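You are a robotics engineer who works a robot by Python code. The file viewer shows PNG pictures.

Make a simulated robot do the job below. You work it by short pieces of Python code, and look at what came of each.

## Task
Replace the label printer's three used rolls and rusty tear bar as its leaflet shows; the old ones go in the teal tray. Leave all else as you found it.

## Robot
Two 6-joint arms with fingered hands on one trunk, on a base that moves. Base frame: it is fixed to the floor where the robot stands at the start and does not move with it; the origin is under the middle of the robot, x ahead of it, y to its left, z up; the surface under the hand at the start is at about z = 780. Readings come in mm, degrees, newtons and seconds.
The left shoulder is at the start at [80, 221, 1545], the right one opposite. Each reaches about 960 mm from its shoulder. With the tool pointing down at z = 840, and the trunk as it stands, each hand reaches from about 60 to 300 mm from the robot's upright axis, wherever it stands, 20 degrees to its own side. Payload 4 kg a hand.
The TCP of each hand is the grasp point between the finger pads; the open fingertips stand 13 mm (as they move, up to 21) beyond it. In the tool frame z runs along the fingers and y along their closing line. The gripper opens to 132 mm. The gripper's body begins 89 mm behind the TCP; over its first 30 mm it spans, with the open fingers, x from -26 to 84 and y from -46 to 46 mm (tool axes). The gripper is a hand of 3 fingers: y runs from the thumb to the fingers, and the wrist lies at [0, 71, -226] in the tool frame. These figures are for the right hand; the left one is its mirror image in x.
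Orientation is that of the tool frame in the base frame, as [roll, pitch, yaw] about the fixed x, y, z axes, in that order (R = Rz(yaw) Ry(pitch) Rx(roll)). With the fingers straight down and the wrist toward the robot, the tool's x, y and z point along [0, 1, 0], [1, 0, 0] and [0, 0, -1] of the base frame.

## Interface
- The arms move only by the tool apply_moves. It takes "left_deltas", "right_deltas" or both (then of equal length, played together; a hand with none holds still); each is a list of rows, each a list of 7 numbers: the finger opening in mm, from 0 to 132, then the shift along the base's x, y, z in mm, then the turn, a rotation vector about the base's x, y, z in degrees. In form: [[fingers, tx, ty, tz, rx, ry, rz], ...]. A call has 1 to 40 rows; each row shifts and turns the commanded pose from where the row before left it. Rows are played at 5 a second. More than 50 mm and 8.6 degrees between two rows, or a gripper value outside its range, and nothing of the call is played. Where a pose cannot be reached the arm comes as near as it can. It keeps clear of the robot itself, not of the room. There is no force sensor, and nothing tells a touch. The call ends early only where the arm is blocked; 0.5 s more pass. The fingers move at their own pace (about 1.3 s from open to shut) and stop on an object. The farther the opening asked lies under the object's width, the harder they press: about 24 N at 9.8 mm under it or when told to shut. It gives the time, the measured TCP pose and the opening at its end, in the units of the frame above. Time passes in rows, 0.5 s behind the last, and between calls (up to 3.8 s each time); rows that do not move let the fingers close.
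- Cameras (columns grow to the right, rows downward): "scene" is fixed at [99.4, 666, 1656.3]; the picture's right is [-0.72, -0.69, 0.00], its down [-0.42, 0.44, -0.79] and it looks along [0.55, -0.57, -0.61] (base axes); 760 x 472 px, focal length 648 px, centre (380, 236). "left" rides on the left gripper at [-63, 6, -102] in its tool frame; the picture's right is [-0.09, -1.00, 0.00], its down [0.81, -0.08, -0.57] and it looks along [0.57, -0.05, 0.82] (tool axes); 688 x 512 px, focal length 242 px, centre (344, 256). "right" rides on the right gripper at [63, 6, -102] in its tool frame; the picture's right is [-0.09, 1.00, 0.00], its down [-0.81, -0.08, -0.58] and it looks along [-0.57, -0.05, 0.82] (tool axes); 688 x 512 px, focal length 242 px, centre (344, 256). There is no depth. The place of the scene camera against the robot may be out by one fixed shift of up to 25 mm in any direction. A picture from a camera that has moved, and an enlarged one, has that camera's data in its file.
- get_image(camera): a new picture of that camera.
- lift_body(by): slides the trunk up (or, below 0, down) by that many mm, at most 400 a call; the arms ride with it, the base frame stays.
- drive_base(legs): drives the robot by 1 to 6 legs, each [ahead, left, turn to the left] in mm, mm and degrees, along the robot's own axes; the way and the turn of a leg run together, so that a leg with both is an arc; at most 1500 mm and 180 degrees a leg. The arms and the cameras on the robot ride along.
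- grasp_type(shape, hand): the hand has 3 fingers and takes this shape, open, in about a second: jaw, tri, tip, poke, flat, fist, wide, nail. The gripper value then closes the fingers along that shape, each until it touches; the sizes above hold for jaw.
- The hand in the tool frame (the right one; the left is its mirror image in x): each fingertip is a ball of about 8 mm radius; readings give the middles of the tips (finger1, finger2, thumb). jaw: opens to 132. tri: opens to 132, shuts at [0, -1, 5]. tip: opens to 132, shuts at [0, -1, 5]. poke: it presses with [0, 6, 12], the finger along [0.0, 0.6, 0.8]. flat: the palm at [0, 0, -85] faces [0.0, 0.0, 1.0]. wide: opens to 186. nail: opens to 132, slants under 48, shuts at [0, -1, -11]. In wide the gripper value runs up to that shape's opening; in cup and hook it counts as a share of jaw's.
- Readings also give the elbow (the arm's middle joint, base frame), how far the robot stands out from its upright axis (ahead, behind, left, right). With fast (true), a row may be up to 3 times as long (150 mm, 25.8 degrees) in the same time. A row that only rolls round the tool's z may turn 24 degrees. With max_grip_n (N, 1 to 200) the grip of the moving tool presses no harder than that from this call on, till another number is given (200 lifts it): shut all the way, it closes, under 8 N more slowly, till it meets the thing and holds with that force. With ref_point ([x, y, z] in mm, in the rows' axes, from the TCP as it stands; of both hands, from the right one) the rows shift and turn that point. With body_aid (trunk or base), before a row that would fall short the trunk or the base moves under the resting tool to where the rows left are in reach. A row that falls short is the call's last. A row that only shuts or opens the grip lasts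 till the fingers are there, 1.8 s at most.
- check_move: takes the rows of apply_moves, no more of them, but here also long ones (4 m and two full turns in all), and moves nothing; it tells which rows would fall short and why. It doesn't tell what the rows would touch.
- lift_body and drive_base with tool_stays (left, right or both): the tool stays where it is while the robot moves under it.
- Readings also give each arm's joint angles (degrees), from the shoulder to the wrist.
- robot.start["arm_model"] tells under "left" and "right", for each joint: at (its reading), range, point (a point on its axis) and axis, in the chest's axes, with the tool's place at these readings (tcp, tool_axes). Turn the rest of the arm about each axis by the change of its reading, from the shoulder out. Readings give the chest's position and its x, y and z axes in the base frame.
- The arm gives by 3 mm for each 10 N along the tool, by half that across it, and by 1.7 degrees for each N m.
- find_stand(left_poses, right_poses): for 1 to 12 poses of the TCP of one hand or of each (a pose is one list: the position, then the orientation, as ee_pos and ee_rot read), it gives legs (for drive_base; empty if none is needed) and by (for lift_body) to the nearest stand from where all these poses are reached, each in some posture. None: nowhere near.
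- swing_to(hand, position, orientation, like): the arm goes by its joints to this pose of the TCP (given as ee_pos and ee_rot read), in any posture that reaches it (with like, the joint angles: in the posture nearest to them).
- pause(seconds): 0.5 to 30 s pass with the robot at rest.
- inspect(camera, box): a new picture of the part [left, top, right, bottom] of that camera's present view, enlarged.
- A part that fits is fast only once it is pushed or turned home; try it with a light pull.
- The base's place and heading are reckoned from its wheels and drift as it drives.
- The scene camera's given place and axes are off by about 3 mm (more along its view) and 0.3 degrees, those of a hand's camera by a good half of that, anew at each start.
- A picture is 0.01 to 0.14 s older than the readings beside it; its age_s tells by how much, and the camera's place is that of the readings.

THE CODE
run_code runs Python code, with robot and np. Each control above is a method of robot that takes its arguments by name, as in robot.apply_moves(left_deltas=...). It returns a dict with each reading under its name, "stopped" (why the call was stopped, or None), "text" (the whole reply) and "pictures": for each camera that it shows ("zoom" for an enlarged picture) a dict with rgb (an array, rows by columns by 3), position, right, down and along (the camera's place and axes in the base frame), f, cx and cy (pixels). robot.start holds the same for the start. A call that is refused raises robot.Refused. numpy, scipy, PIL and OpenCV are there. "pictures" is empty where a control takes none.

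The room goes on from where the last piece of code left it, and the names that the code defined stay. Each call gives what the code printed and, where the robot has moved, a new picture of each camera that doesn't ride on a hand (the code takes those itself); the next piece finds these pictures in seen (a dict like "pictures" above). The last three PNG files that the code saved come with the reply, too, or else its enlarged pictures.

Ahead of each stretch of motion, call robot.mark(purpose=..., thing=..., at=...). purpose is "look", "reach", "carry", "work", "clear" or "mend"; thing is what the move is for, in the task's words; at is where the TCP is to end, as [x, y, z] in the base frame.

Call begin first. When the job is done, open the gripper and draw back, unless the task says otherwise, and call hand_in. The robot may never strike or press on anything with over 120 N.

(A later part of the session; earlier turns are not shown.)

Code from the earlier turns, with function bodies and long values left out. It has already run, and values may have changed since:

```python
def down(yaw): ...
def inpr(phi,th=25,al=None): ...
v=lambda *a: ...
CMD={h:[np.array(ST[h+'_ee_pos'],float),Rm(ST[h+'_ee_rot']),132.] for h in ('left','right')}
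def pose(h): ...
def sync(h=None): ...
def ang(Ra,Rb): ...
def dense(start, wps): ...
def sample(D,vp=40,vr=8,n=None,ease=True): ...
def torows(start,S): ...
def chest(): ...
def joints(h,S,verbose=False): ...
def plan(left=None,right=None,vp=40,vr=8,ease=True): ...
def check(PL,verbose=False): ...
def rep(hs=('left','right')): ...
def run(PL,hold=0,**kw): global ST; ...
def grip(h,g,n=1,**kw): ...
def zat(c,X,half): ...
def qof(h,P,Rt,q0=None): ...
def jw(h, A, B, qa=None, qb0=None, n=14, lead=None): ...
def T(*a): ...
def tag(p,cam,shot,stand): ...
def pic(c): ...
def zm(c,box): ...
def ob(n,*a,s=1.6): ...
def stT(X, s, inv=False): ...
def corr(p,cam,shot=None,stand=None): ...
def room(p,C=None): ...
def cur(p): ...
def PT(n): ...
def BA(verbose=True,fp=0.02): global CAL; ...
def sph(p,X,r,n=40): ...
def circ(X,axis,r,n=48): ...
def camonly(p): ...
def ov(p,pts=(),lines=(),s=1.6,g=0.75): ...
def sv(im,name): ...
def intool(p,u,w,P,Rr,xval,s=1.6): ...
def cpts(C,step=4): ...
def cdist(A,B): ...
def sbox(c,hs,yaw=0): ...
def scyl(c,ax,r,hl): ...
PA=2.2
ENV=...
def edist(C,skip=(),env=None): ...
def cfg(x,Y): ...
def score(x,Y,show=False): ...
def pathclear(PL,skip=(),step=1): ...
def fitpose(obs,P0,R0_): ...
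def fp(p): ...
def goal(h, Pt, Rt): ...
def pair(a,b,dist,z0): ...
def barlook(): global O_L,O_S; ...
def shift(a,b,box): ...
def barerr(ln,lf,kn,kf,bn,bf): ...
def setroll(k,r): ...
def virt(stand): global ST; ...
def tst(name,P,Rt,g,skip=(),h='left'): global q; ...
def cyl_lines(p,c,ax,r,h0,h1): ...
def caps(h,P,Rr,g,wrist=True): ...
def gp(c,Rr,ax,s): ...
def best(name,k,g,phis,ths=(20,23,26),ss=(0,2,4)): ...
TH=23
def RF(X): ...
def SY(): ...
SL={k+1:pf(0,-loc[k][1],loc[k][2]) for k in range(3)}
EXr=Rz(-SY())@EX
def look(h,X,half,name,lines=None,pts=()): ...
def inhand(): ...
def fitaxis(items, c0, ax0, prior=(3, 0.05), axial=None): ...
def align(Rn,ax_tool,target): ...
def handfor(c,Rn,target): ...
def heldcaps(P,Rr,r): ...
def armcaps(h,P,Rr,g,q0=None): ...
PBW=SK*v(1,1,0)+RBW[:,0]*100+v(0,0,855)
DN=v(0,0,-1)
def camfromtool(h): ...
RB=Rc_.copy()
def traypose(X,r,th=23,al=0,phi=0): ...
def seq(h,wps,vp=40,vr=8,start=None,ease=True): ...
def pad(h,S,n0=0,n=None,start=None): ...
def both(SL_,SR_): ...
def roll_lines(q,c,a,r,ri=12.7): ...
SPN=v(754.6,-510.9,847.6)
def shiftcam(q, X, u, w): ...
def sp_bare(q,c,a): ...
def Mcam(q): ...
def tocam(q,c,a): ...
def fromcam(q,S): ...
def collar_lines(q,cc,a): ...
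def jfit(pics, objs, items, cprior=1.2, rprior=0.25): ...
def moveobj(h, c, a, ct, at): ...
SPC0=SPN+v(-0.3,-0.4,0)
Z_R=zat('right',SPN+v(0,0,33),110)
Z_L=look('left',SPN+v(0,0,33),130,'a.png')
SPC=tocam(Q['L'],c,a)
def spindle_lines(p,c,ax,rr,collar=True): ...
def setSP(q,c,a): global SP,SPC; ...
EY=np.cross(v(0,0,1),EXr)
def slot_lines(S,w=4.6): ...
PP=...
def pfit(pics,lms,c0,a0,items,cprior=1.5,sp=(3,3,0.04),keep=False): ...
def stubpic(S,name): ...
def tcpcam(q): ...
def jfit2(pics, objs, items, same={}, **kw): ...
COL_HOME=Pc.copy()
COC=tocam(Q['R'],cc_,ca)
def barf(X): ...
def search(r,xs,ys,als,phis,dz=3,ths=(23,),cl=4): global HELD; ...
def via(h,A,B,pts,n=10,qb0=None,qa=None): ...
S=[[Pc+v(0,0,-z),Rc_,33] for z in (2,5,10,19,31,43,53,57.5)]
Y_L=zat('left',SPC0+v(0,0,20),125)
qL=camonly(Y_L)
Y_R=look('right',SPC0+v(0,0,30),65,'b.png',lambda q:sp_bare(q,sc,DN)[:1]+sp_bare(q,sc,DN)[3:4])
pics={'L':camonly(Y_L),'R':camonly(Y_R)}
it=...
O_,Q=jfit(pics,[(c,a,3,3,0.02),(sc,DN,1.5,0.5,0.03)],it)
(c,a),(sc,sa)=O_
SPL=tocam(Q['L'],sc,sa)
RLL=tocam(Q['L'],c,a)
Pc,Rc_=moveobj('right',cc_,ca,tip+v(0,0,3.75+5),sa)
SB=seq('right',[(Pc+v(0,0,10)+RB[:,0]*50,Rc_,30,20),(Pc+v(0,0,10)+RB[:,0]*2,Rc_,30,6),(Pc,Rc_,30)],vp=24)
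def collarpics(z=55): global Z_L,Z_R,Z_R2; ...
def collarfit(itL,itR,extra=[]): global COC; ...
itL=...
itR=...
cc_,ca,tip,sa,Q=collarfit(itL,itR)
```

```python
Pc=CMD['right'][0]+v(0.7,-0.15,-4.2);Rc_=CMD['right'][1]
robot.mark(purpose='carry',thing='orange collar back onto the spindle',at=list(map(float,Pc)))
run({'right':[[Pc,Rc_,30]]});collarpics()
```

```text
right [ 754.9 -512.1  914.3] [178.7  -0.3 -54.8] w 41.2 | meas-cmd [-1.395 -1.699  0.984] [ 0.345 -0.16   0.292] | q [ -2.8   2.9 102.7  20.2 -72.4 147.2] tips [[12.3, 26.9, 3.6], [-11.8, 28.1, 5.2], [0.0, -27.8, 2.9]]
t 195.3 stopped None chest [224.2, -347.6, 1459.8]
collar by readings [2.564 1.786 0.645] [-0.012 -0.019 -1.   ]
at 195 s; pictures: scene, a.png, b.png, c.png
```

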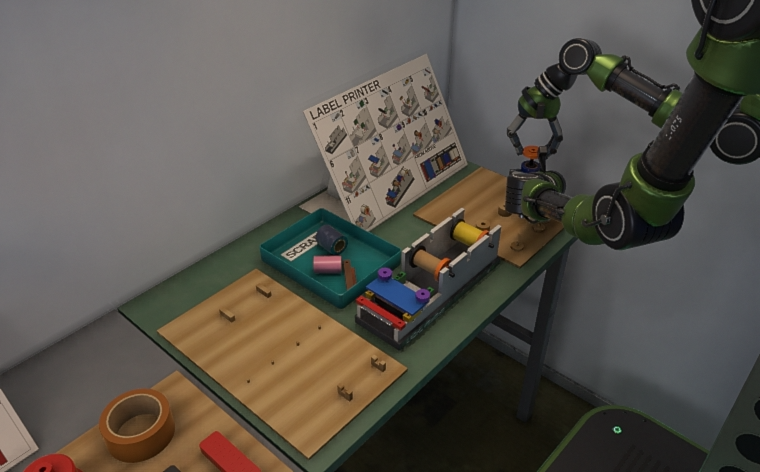

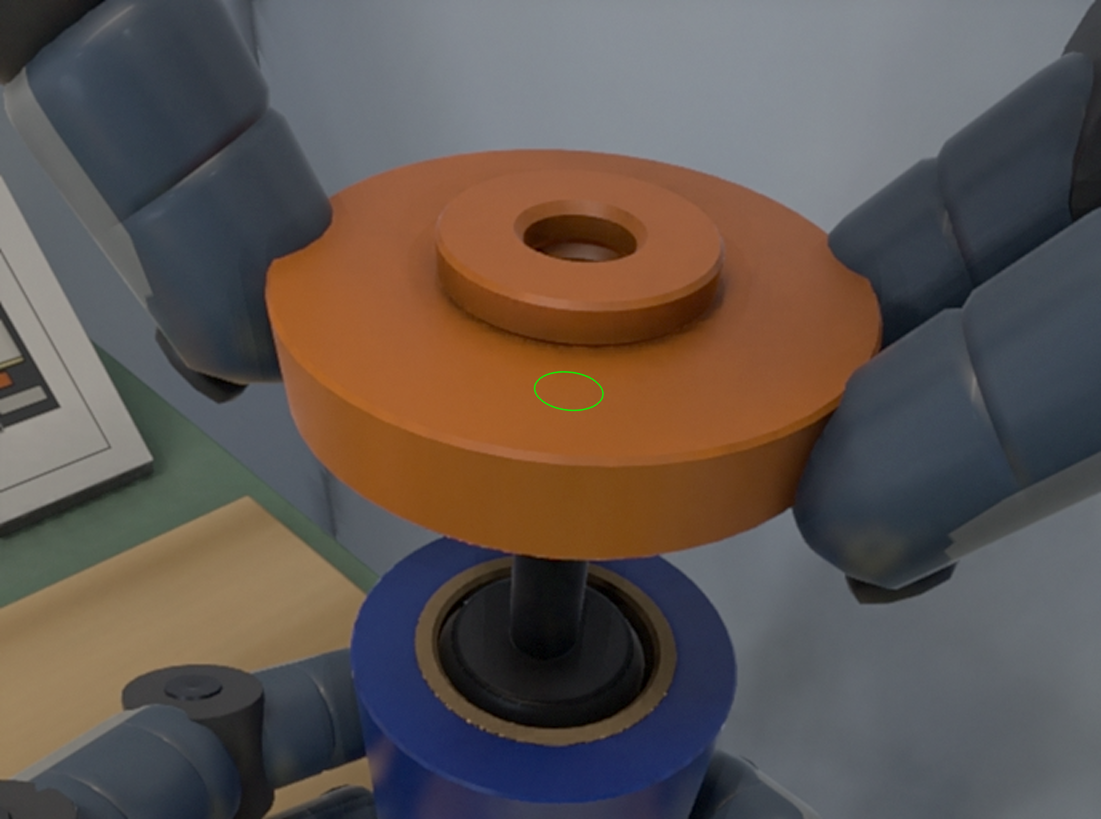

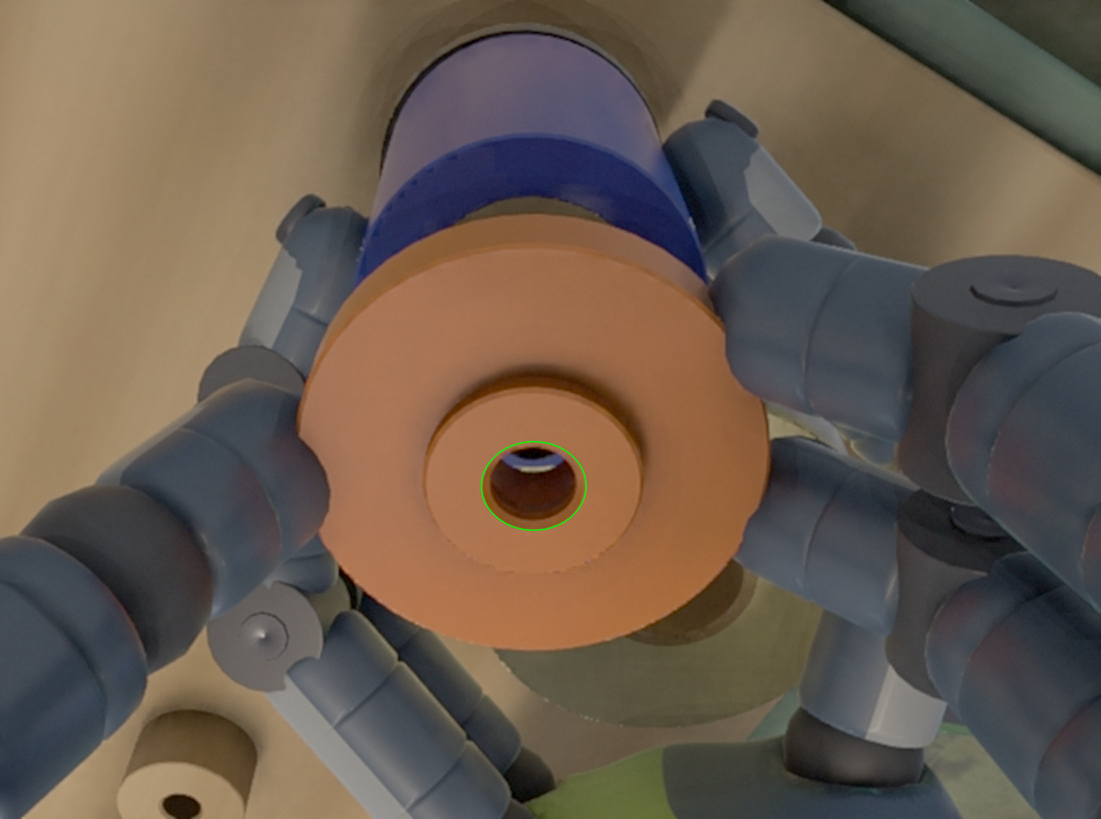

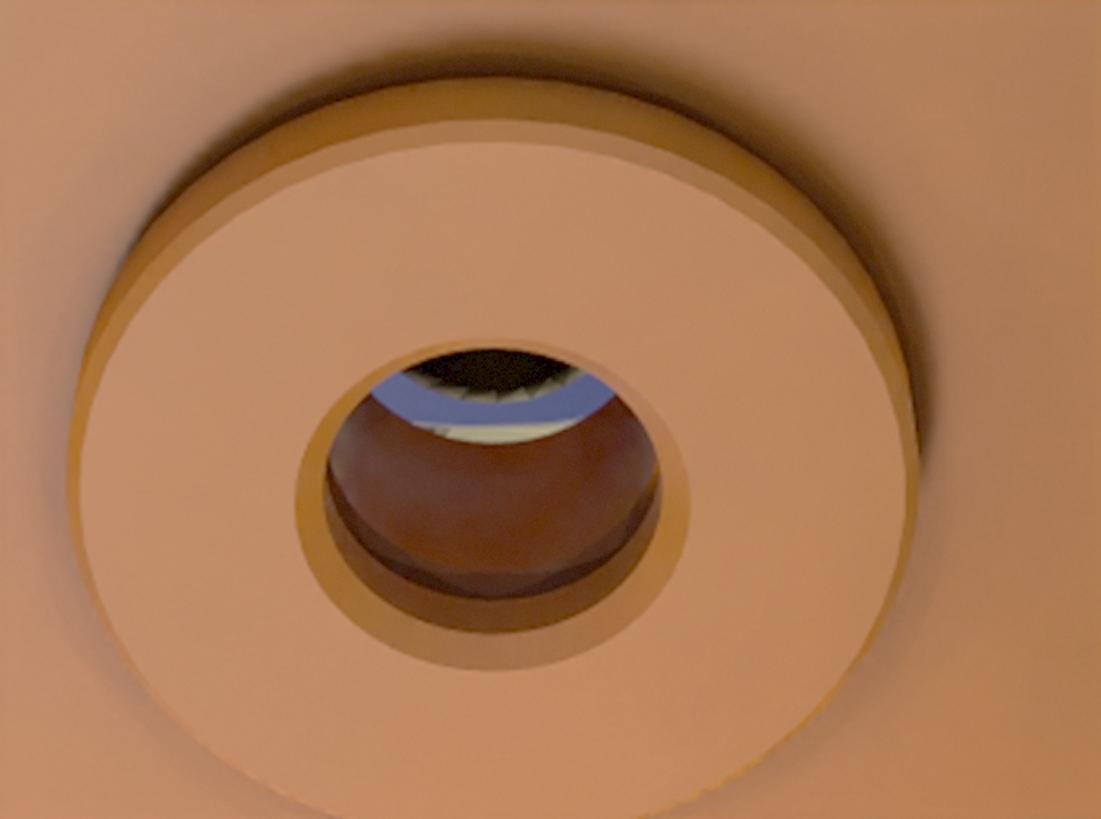

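```python
itL=[('L',0,265,290,'circ',-3.3,24),('L',0,882,320,'circ',-3.3,24),('L',0,595,466,'circ',-3.3,24),('L',0,545,149,'circ',-3.75,23.6),('L',0,600,559,'circ',3.3,24),('L',0,581,231,'pt',-6.75,0),('L',0,436,242,'circ',-6.4,11),('L',0,724,262,'circ',-6.4,11),('L',0,590,312,'circ',-6.4,11),
('L',2,512,570,'sil',-40,4),('L',2,587,570,'sil',-40,4),('L',2,546,659,'circ',-28.5,4),('L',1,351,648,'circ',-27.3,22.8),('L',1,737,678,'circ',-27.3,22.8),('L',1,555,802,'circ',-27.1,22.8),('L',1,415,638,'circ',-27.7,15.3),('L',1,678,658,'circ',-27.7,15.3),('L',1,550,745,'circ',-27.7,15.3)]
itR=[('R',0,298,420,'circ',-3.3,24),('R',0,771,445,'circ',-3.3,24),('R',0,537,650,'circ',-3.3,24),('R',0,537,214,'circ',3.75,24),('R',0,534,486,'pt',-6.75,0),('R',0,425,476,'circ',-6.4,11),('R',0,642,476,'circ',-6.4,11),
('R',1,530,133,'circ',-27.1,22.8),('R',1,533,197,'circ',-27.7,15.3),('R',1,525,32,'circ',27.2,22.8),('R',1,360,270,'sil',-27,22.8),('R',1,707,270,'sil',-27,22.8),('R',2,525,23,'circ',32.6,23.9),('R2',1,490,425,'circ',-27.1,22.8),
('R2',2,495,403,'circ',-56,4),('R2',2,410,376,'circ',-56,4),('R2',2,580,376,'circ',-56,4),('R2',0,495,443,'circ',3.0,4.4)]
cc_,ca,tip,sa,Q=collarfit(itL,itR)
```

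```text
res [-1. -0. -3.  1.  4.  0.  0. -0. -0.  0.  1. -1. -1. -1. -1.  0.  1.  2.  3. -1. -1.  1. -1.  0.  1. -2. -3.  1.  2.  9. -3. -2.  2. -2.  4.  2.  3. -1.] cam shifts [ 0.1 -0.1 -0.4 -2.4 -1.8  0.1]
hole minus tip [ 0.16 -0.24  1.02] axes [-0.014 -0.022 -1.   ] [-0.005 -0.002 -1.   ]
at 195 s; pictures: none, as the robot has not moved
```

```python
Pc=CMD['right'][0]+v(-0.2,0.3,0);Rc_=CMD['right'][1]
robot.mark(purpose='work',thing='orange collar back onto the spindle',at=list(map(float,Pc+v(0,0,-30))))
run({'right':[[Pc+v(0,0,-2),Rc_,30],[Pc+v(0,0,-4.5),Rc_,30]]});collarpics()
```

```text
right [ 754.5 -511.   910.6] [178.6  -0.4 -54.9] w 41.0 | meas-cmd [-1.595 -0.899  1.784] [ 0.205 -0.136  0.192] | q [ -3.    2.9 102.   20.1 -71.6 147.2] tips [[12.3, 26.9, 3.6], [-11.8, 28.1, 5.2], [0.0, -27.8, 2.9]]
t 196.3 stopped None chest [225.3, -347.9, 1459.8]
collar by readings [ 0.369  0.816 -1.988] [-0.013 -0.023 -1.   ]
at 196 s; pictures: scene, a.png, b.png, c.png
```

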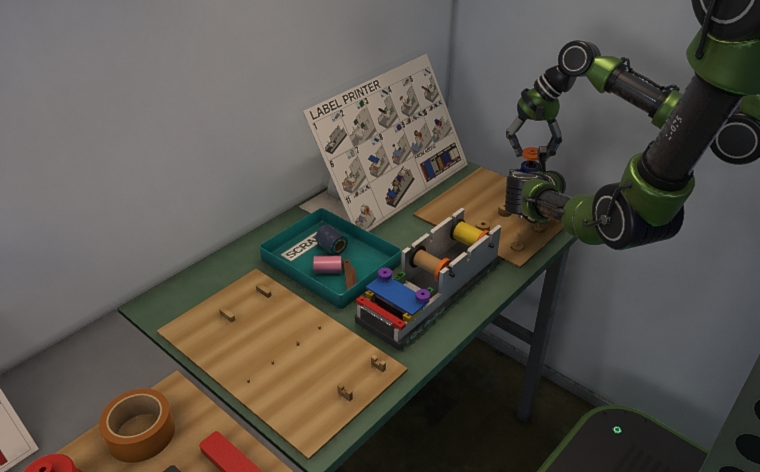

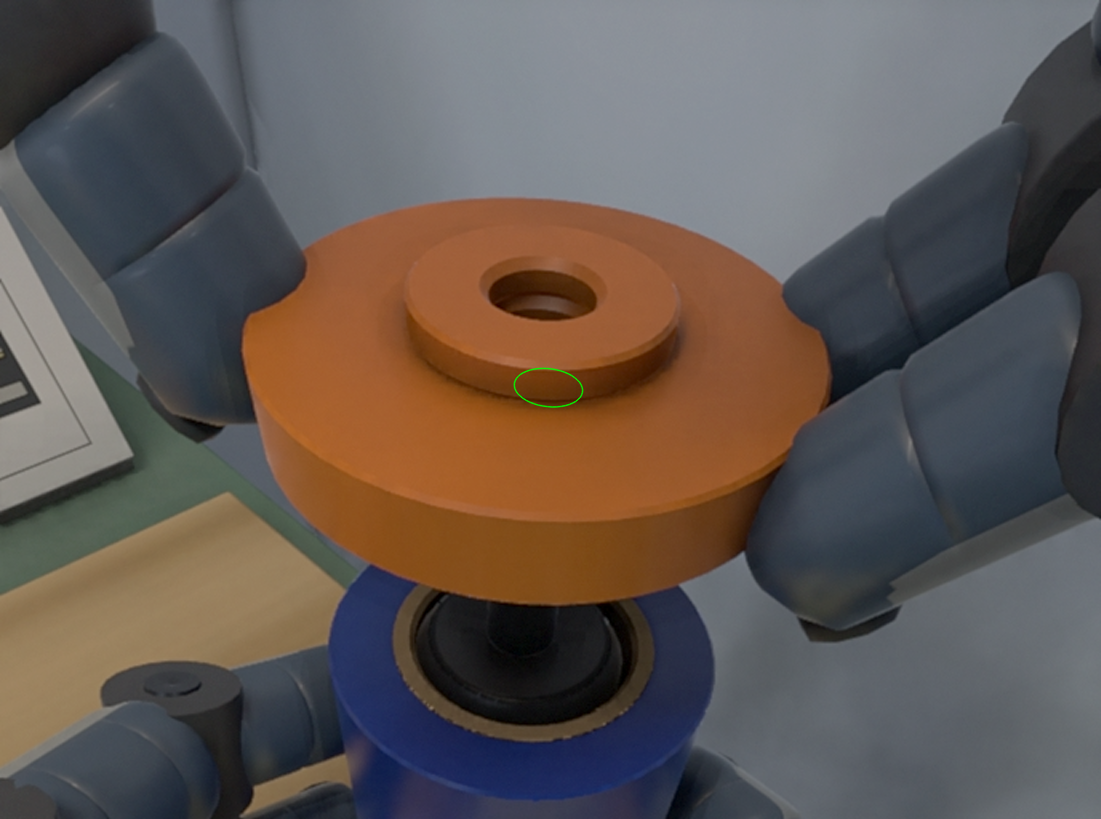

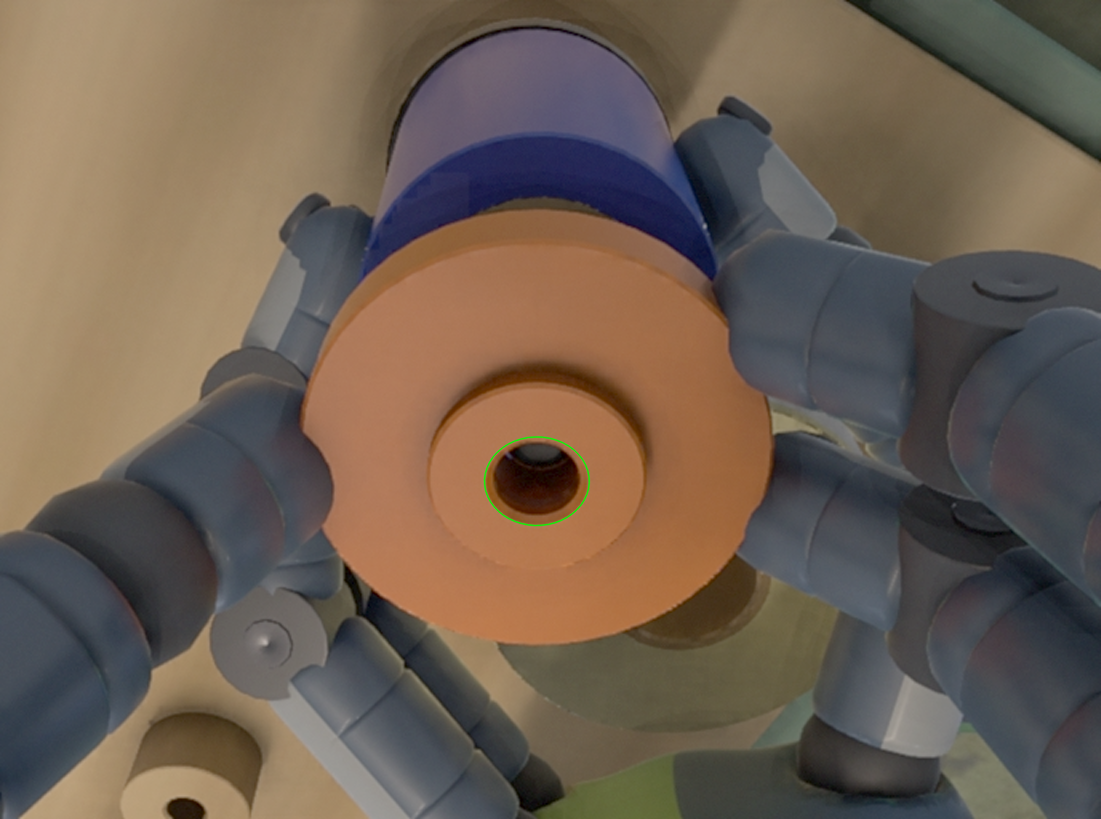

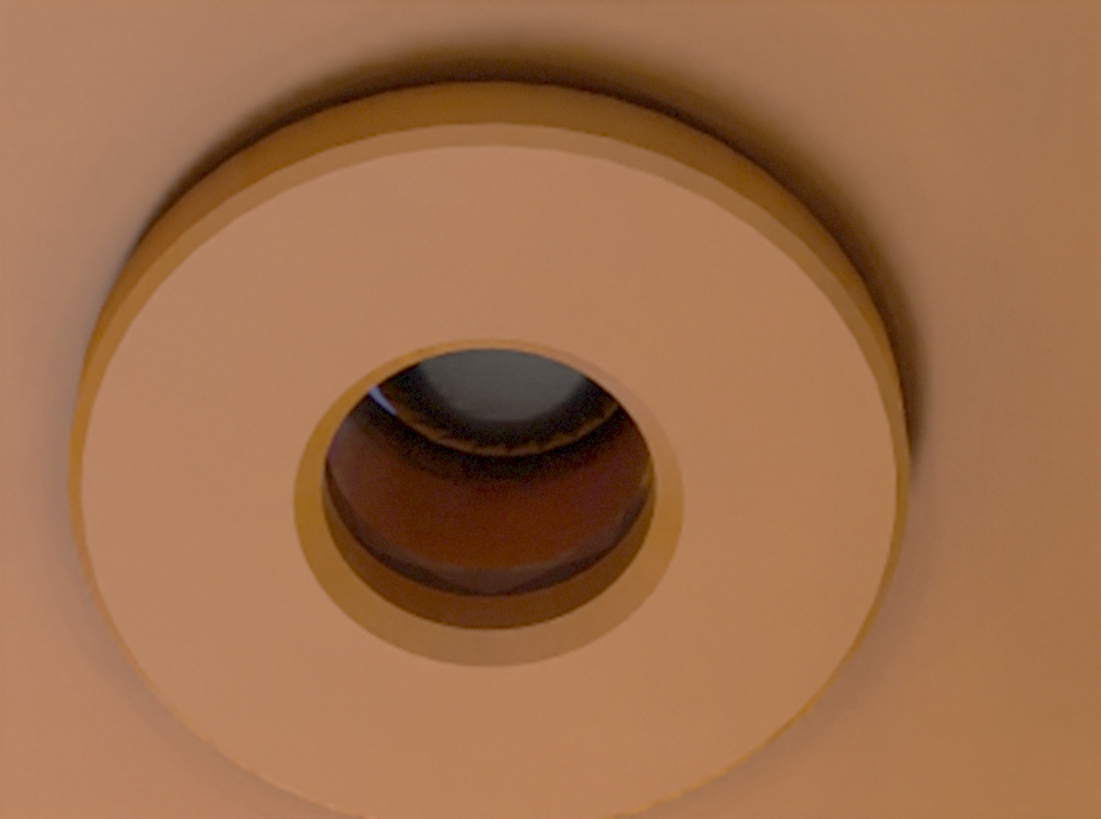

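```python
Pc=CMD['right'][0]+v(-0.5,-0.4,0);Rc_=CMD['right'][1]
S=[[Pc+v(0,0,-z),Rc_,30] for z in (3,9,16,21.5,25,27,28.6,28.6)]
robot.mark(purpose='work',thing='orange collar pressed home',at=list(map(float,S[-1][0])))
run({'right':S})
Z_L=look('left',SPN+v(0,0,33),130,'a.png')
Z_R=zat('right',SPN+v(0,0,33),110);sv(ov(Z_R),'b.png')
```

```text
right [ 755.3 -512.   884.4] [178.7  -0.4 -54.9] w 41.0 | meas-cmd [-0.295 -1.499  4.184] [ 0.263 -0.218  0.192] | q [ -2.8   2.4  98.   21.  -67.4 145.2] tips [[12.3, 26.9, 3.6], [-11.8, 28.1, 5.2], [0.0, -27.8, 2.9]]
t 198.1 stopped None chest [224.3, -347.8, 1461.0]
at 198 s; pictures: scene, a.png, b.png
```

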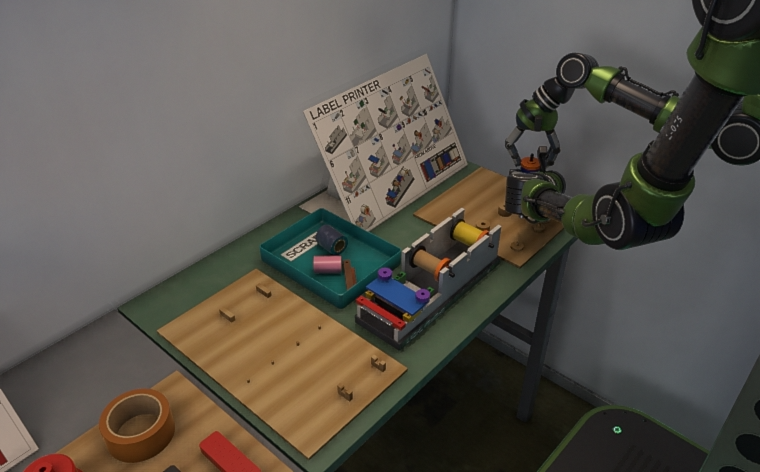

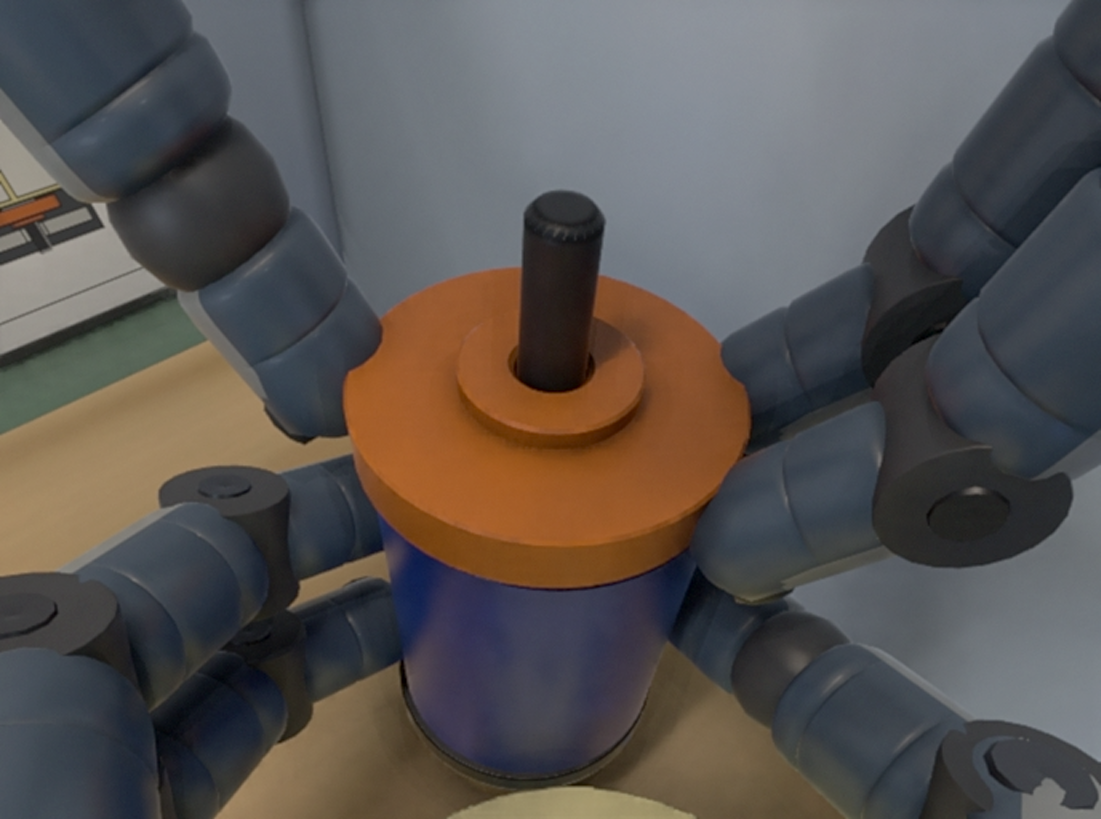

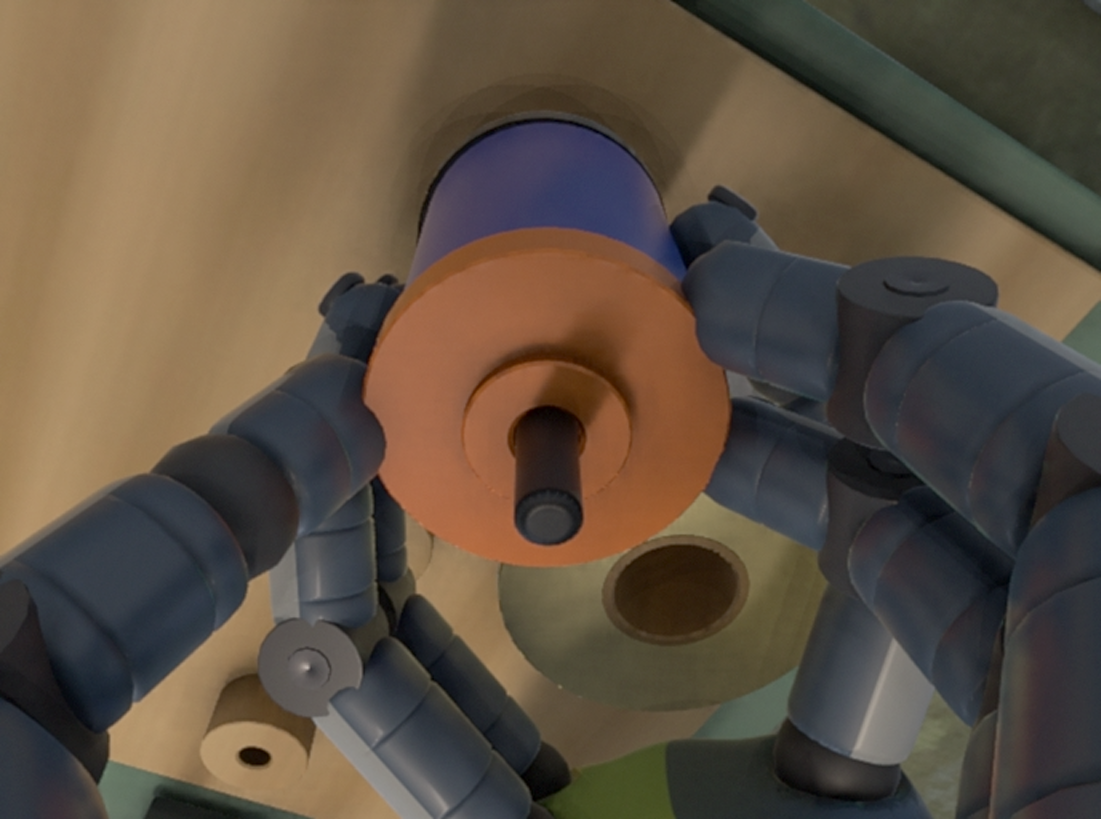

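```python
Pb=CMD['right'][0].copy();Rc_=CMD['right'][1]
robot.mark(purpose='work',thing='orange collar, light pull',at=list(map(float,Pb+v(0,0,6.5))))
run({'right':[[Pb+v(0,0,z),Rc_,30] for z in (3.5,6.5)]})
Z_L=look('left',SPN+v(0,0,33),130,'a.png')
```

```text
right [ 756.  -511.6  884.7] [178.7  -0.2 -54.8] w 41.3 | meas-cmd [ 0.405 -1.099 -2.016] [ 0.427 -0.103  0.292] | q [ -2.7   2.4  98.3  20.9 -67.8 145.4] tips [[12.3, 26.9, 3.6], [-11.8, 28.1, 5.2], [0.0, -27.8, 2.9]]
t 199.1 stopped None chest [226.1, -347.1, 1459.8]
at 199 s; pictures: scene, a.png
```

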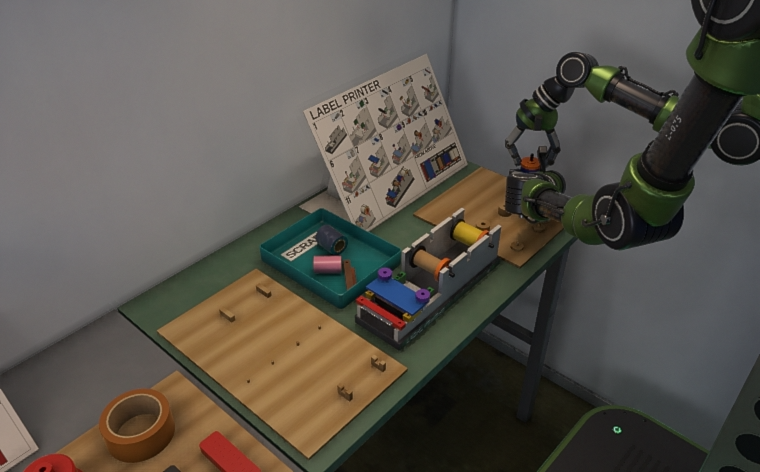

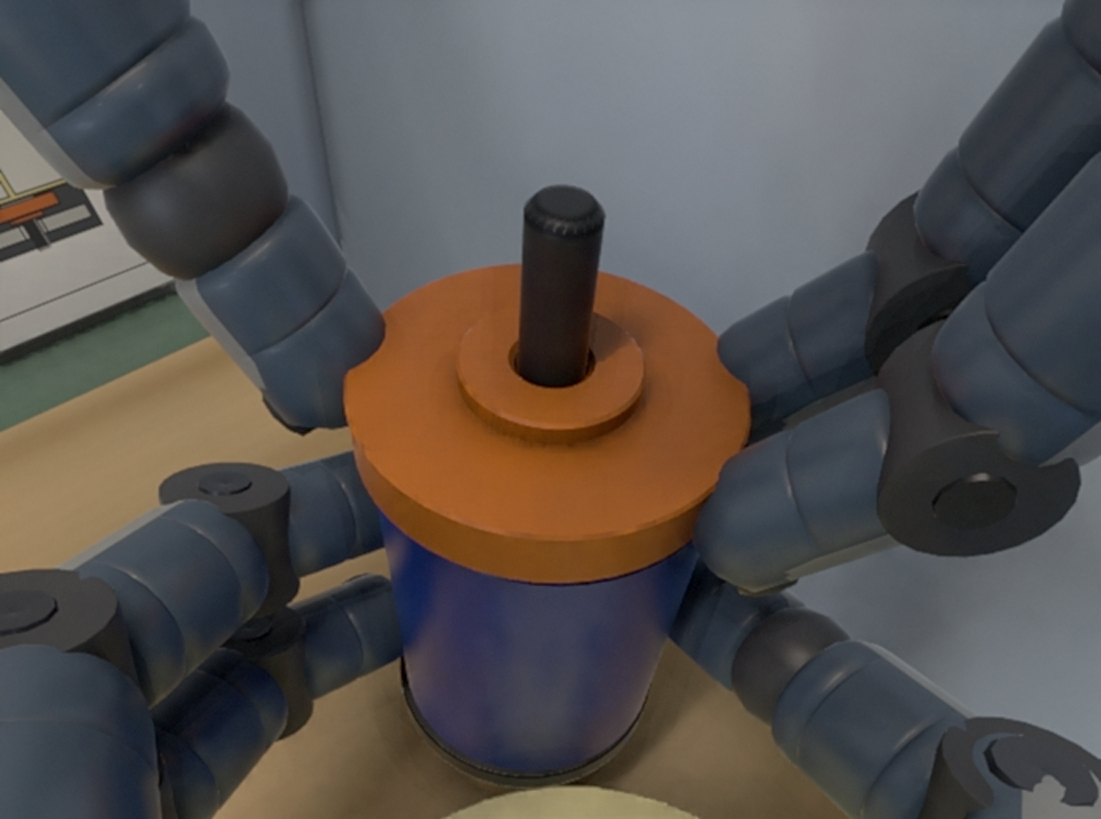

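```python
Pb=CMD['right'][0].copy();Rb_=CMD['right'][1];Pa,Ra=CMD['left'][0].copy(),CMD['left'][1]
SB=[[Pb,Rb_,60]]+seq('right',[(Pb+RB[:,0]*10+v(0,0,5),RB,62,6),(Pb+RB[:,0]*50+v(0,0,3),RB,62,20),(PBW,RB,62)],vp=28,start=[Pb,Rb_,60])
SA=seq('left',[(Pa+v(0,0,32),Ra,33)],vp=12)
ENV.pop('stub');ENV.pop('spindle');HELD=[(22.8,True)]
qL=camonly(Z_L);setSP(qL,*fromcam(qL,SPL))
PL=both(pad('left',SA,len(SB)-2),SB);check(PL);pathclear({h:S[2:] for h,S in PL.items()},skip=('sock3','rboard','table'))
robot.mark(purpose='clear',thing='orange collar',at=list(map(float,PBW)))
run({h:S[:len(SB)-2] for h,S in PL.items()})
robot.mark(purpose='carry',thing='spindle with the new blue ribbon',at=list(map(float,SA[-1][0])))
run({h:S[len(SB)-2:] for h,S in PL.items()})
V_L=zat('left',SPC0+v(0,0,42),125);qL=camonly(V_L);c,a=fromcam(qL,SPC);sv(ov(qL,[],spindle_lines(qL,c,a,22.8)),'a.png')
V_R=look('right',c+a*18,110,'b.png',lambda q:spindle_lines(q,c,a,22.8))
S2=RF(SL[1])+EY*PP['y2'][0]
for phi in (-20,-17,-14,-11,-8):
    Pt,Rt=handfor(S2,inpr(phi,TH,PA-SY()),EXr);o=[]
    for g in (42,50):
        o.append(edist(caps('left',Pt,Rt,g))[:2])
    print(phi,o)
```

```text
SP (array([-3.152,  1.035,  1.348]), array([ 0.919, -0.015,  0.395]))
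left 10 rows; min margin 57.8 end [-28.413   6.417  68.892  77.707 -56.527   9.395]
right 10 rows; min margin 25.9 end [  8.334  11.668  81.265  29.051 -64.647 130.93 ]
every row is in reach
left fingertips at the last pose, as now bent (base frame): [[776.0, -498.0, 887.0], [770.0, -491.0, 865.0], [732.0, -532.0, 876.0]]
right fingertips at the last pose, as now bent (base frame): [[796.0, -619.0, 852.0], [781.0, -600.0, 851.0], [834.0, -577.0, 853.0]]
{'left': (11.8, 'white', 'fa_prox', 0), 'right': (43.5, 'roomwall', 'wrist', 4), 'arms': (np.float64(12.4), 'held', 'fb_dist', 0)}
left [ 750.2 -510.7  845.2] [178.4  66.6 133.3] w 40.8 | meas-cmd [-0.523  1.092 -0.943] [-0.053 -0.155 -0.228] | q [-28.3   8.3  60.8  81.9 -55.6   1.4] tips [[-12.2, 27.3, 5.3], [12.4, 28.0, 4.4], [0.1, -27.6, 3.3]]
right [ 800.3 -578.7  867.6] [179.8   0.1 -54.8] w 61.3 | meas-cmd [-0.022 -2.59  -1.486] [-0.033  0.221  0.3  ] | q [  6.5   9.2  86.9  27.6 -66.8 134. ] tips [[11.0, 37.9, 4.6], [-12.8, 39.0, 5.6], [-0.3, -40.2, 3.2]]
t 201.5 stopped None chest [226.2, -347.5, 1459.9]
left [ 751.3 -511.1  878.6] [178.4  66.5 133.4] w 40.8 | meas-cmd [0.577 0.692 0.457] [ 0.02  -0.086 -0.128] | q [-28.4   5.7  69.9  77.5 -56.7   9.3] tips [[-12.2, 27.3, 5.3], [12.4, 28.0, 4.4], [0.1, -27.6, 3.3]]
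right [ 812.1 -595.8  855.7] [179.8   0.  -54.8] w 61.3 | meas-cmd [ 0.771 -2.891  0.7  ] [-0.115  0.164  0.3  ] | q [  8.6  11.3  82.1  29.  -65.2 130.6] tips [[11.0, 37.9, 4.6], [-12.8, 39.0, 5.6], [-0.3, -40.2, 3.2]]
t 202.8 stopped None chest [226.6, -347.6, 1459.9]
-20 [[(-2.0, 'col3', 'fb_pip'), (1.0, 'roll3', 'fb_mid')], [(-1.9, 'col3', 'fb_pip'), (-1.0, 'roll3', 'fb_mid')]]
-17 [[(1.1, 'col3', 'fb_pip'), (2.7, 'roll3', 'fb_mid')], [(0.4, 'col3', 'fb_mid'), (0.5, 'roll3', 'fb_mid')]]
-14 [[(3.6, 'col3', 'fb_mid'), (4.2, 'roll3', 'fb_mid')], [(1.6, 'roll3', 'fb_dip'), (2.4, 'col3', 'fb_mid')]]
-11 [[(3.9, 'roll1', 'th_dip'), (5.3, 'roll3', 'fb_dip')], [(1.9, 'roll1', 'th_dist'), (2.3, 'roll3', 'fb_dip')]]
-8 [[(1.7, 'roll1', 'th_dip'), (6.0, 'roll3', 'fb_dip')], [(0.4, 'roll1', 'th_dist'), (3.2, 'roll3', 'fb_dip')]]
at 203 s; pictures: scene, a.png, b.png
```

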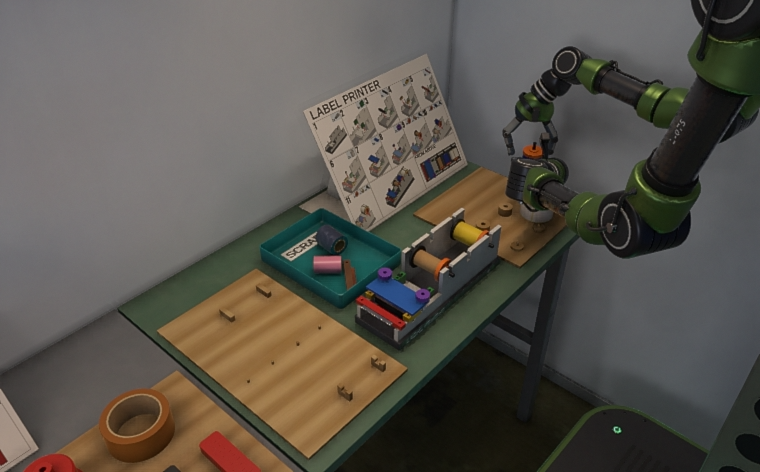

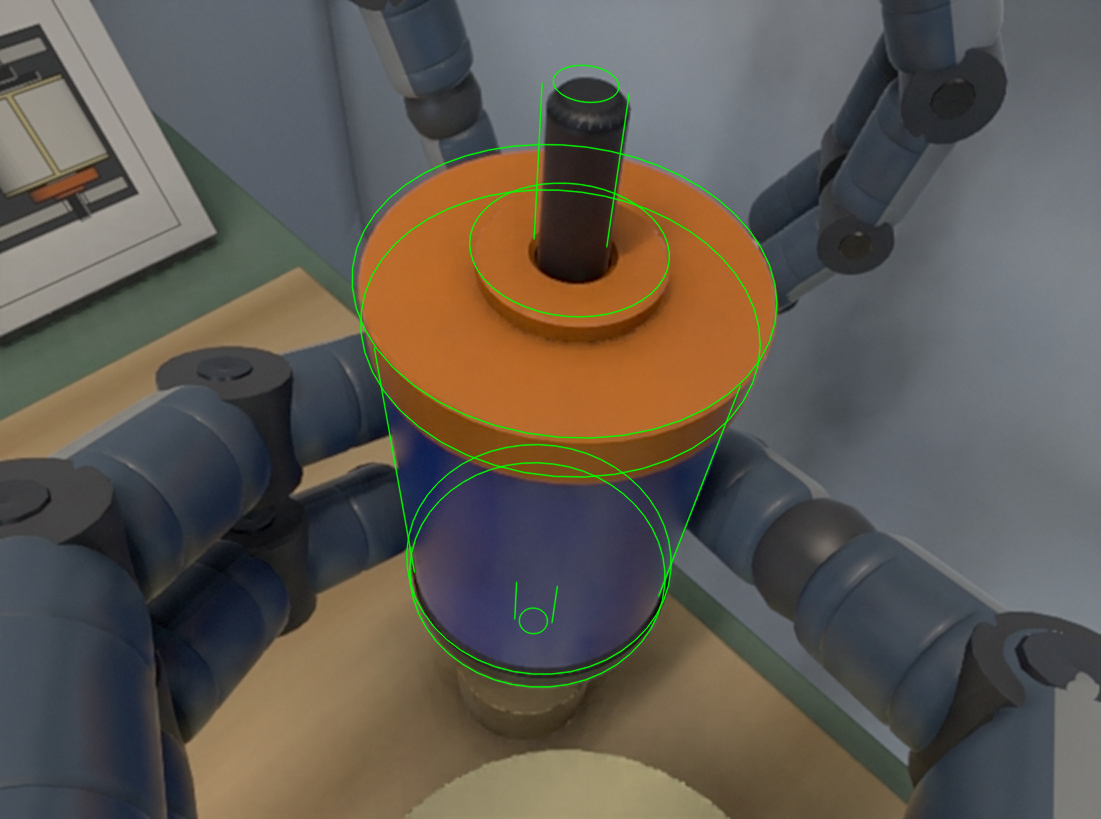

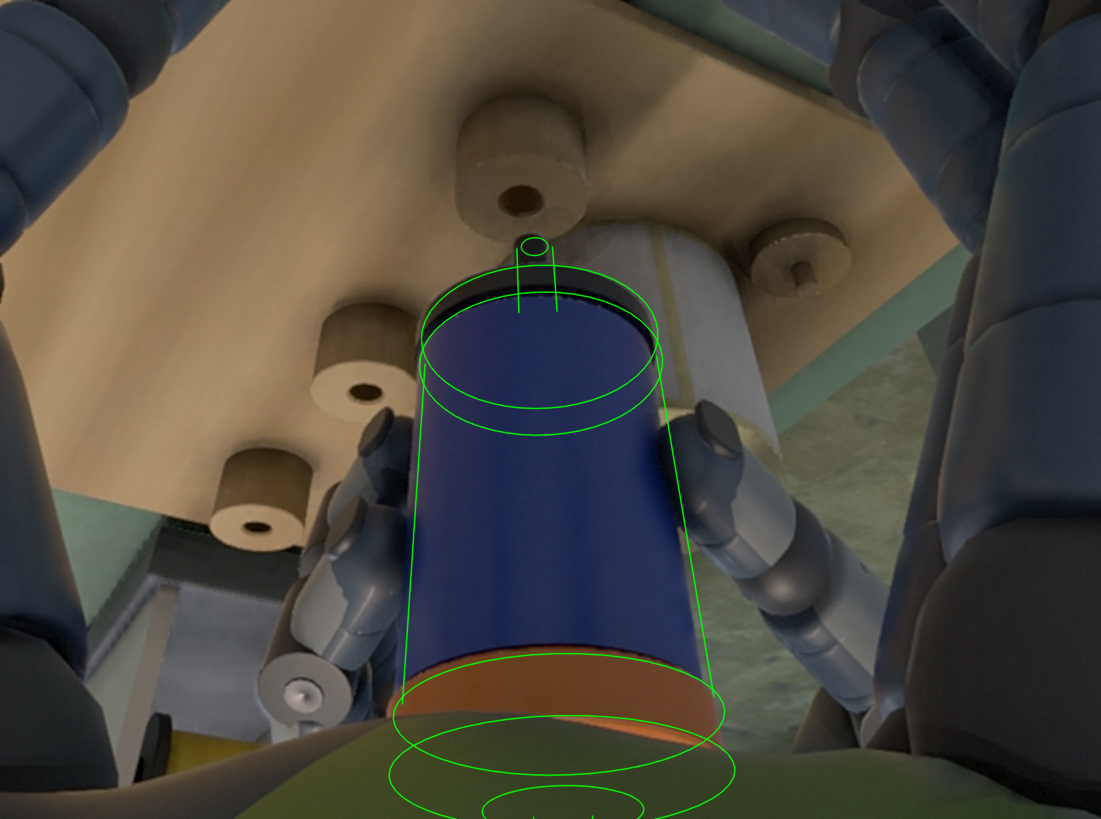

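```python
setSP(qL,c+a*1.4,a)
Pt,Rt=handfor(S2,inpr(-12,TH,PA-SY()),EXr)
pathclear({'left':[[Pt+v(0,0,z),Rt,33] for z in range(0,36,3)]},skip=('wallN','wallF'))
Ph=Pt+v(0,0,897-S2[2])
P0,R0_=CMD['left'][0],CMD['left'][1]
up=P0+v(0,6,50)
W=via('left',(up,R0_,33),(Ph+v(0,-3,30),Rt,33),[(745,-410,975),(722,-260,980)],n=12,qb0=np.array([-24,-5,0,105,-55,-97,-65.]))
S=seq('left',[(up,R0_,33,15)]+W+[(Ph,Rt,33)],vp=42,vr=8.4)
PL={'left':S};check(PL);pathclear(PL);pathclear({'left':S[2:-3]})
if min(j[1] for j in joints('left',S))>8:
    robot.mark(purpose='carry',thing='spindle with the new blue ribbon to slot 2',at=list(map(float,Ph)))
    run(PL)
    V_L=zat('left',S2+v(-25,0,25),150);qL=camonly(V_L);c,a=fromcam(qL,SPC);print(c-S2,a,EXr)
    sv(ov(qL,[],[circ(c-a*57.3,a,3),circ(c-a*39.3,a,11)],g=0.55),'a.png')
    V_S=zat('scene',S2+v(0,15,18),36);sv(ov(V_S,g=0.55),'b.png')
```

```text
SP (array([-1.806,  1.023,  1.855]), array([ 0.919, -0.016,  0.394]))
{'left': (3.9, 'col3', 'fb_mid', 0), 'arms': (np.float64(231.8), 'wrist', 'elbow', 2)}
left 24 rows; min margin 13.5 end [-22.435  -5.117 102.16  -56.497 -95.555 -67.416]
every row is in reach
left fingertips at the last pose, as now bent (base frame): [[701.0, -170.0, 884.0], [723.0, -172.0, 893.0], [710.0, -117.0, 902.0]]
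{'left': (5.0, 'wallN', 'held', 23), 'arms': (np.float64(43.5), 'held', 'ball', 1)}
{'left': (37.6, 'wallN', 'held', 18), 'arms': (np.float64(53.0), 'held', 'ball', 0)}
left [ 709.6 -143.2  898.2] [-167.1  -22.2   -4.2] w 40.7 | meas-cmd [-0.481  2.394 -1.373] [-0.075  0.296  0.073] | q [-22.3  -5.7 102.9 -56.4 -95.6 -67.6] tips [[-12.2, 27.3, 5.3], [12.5, 27.0, 5.5], [0.1, -27.6, 3.3]]
t 208.0 stopped None chest [226.1, -346.9, 1459.9]
[ 0.325  2.382 32.958] [ 0.999  0.031 -0.004] [1.    0.029 0.   ]
at 208 s; pictures: scene, a.png, b.png
```

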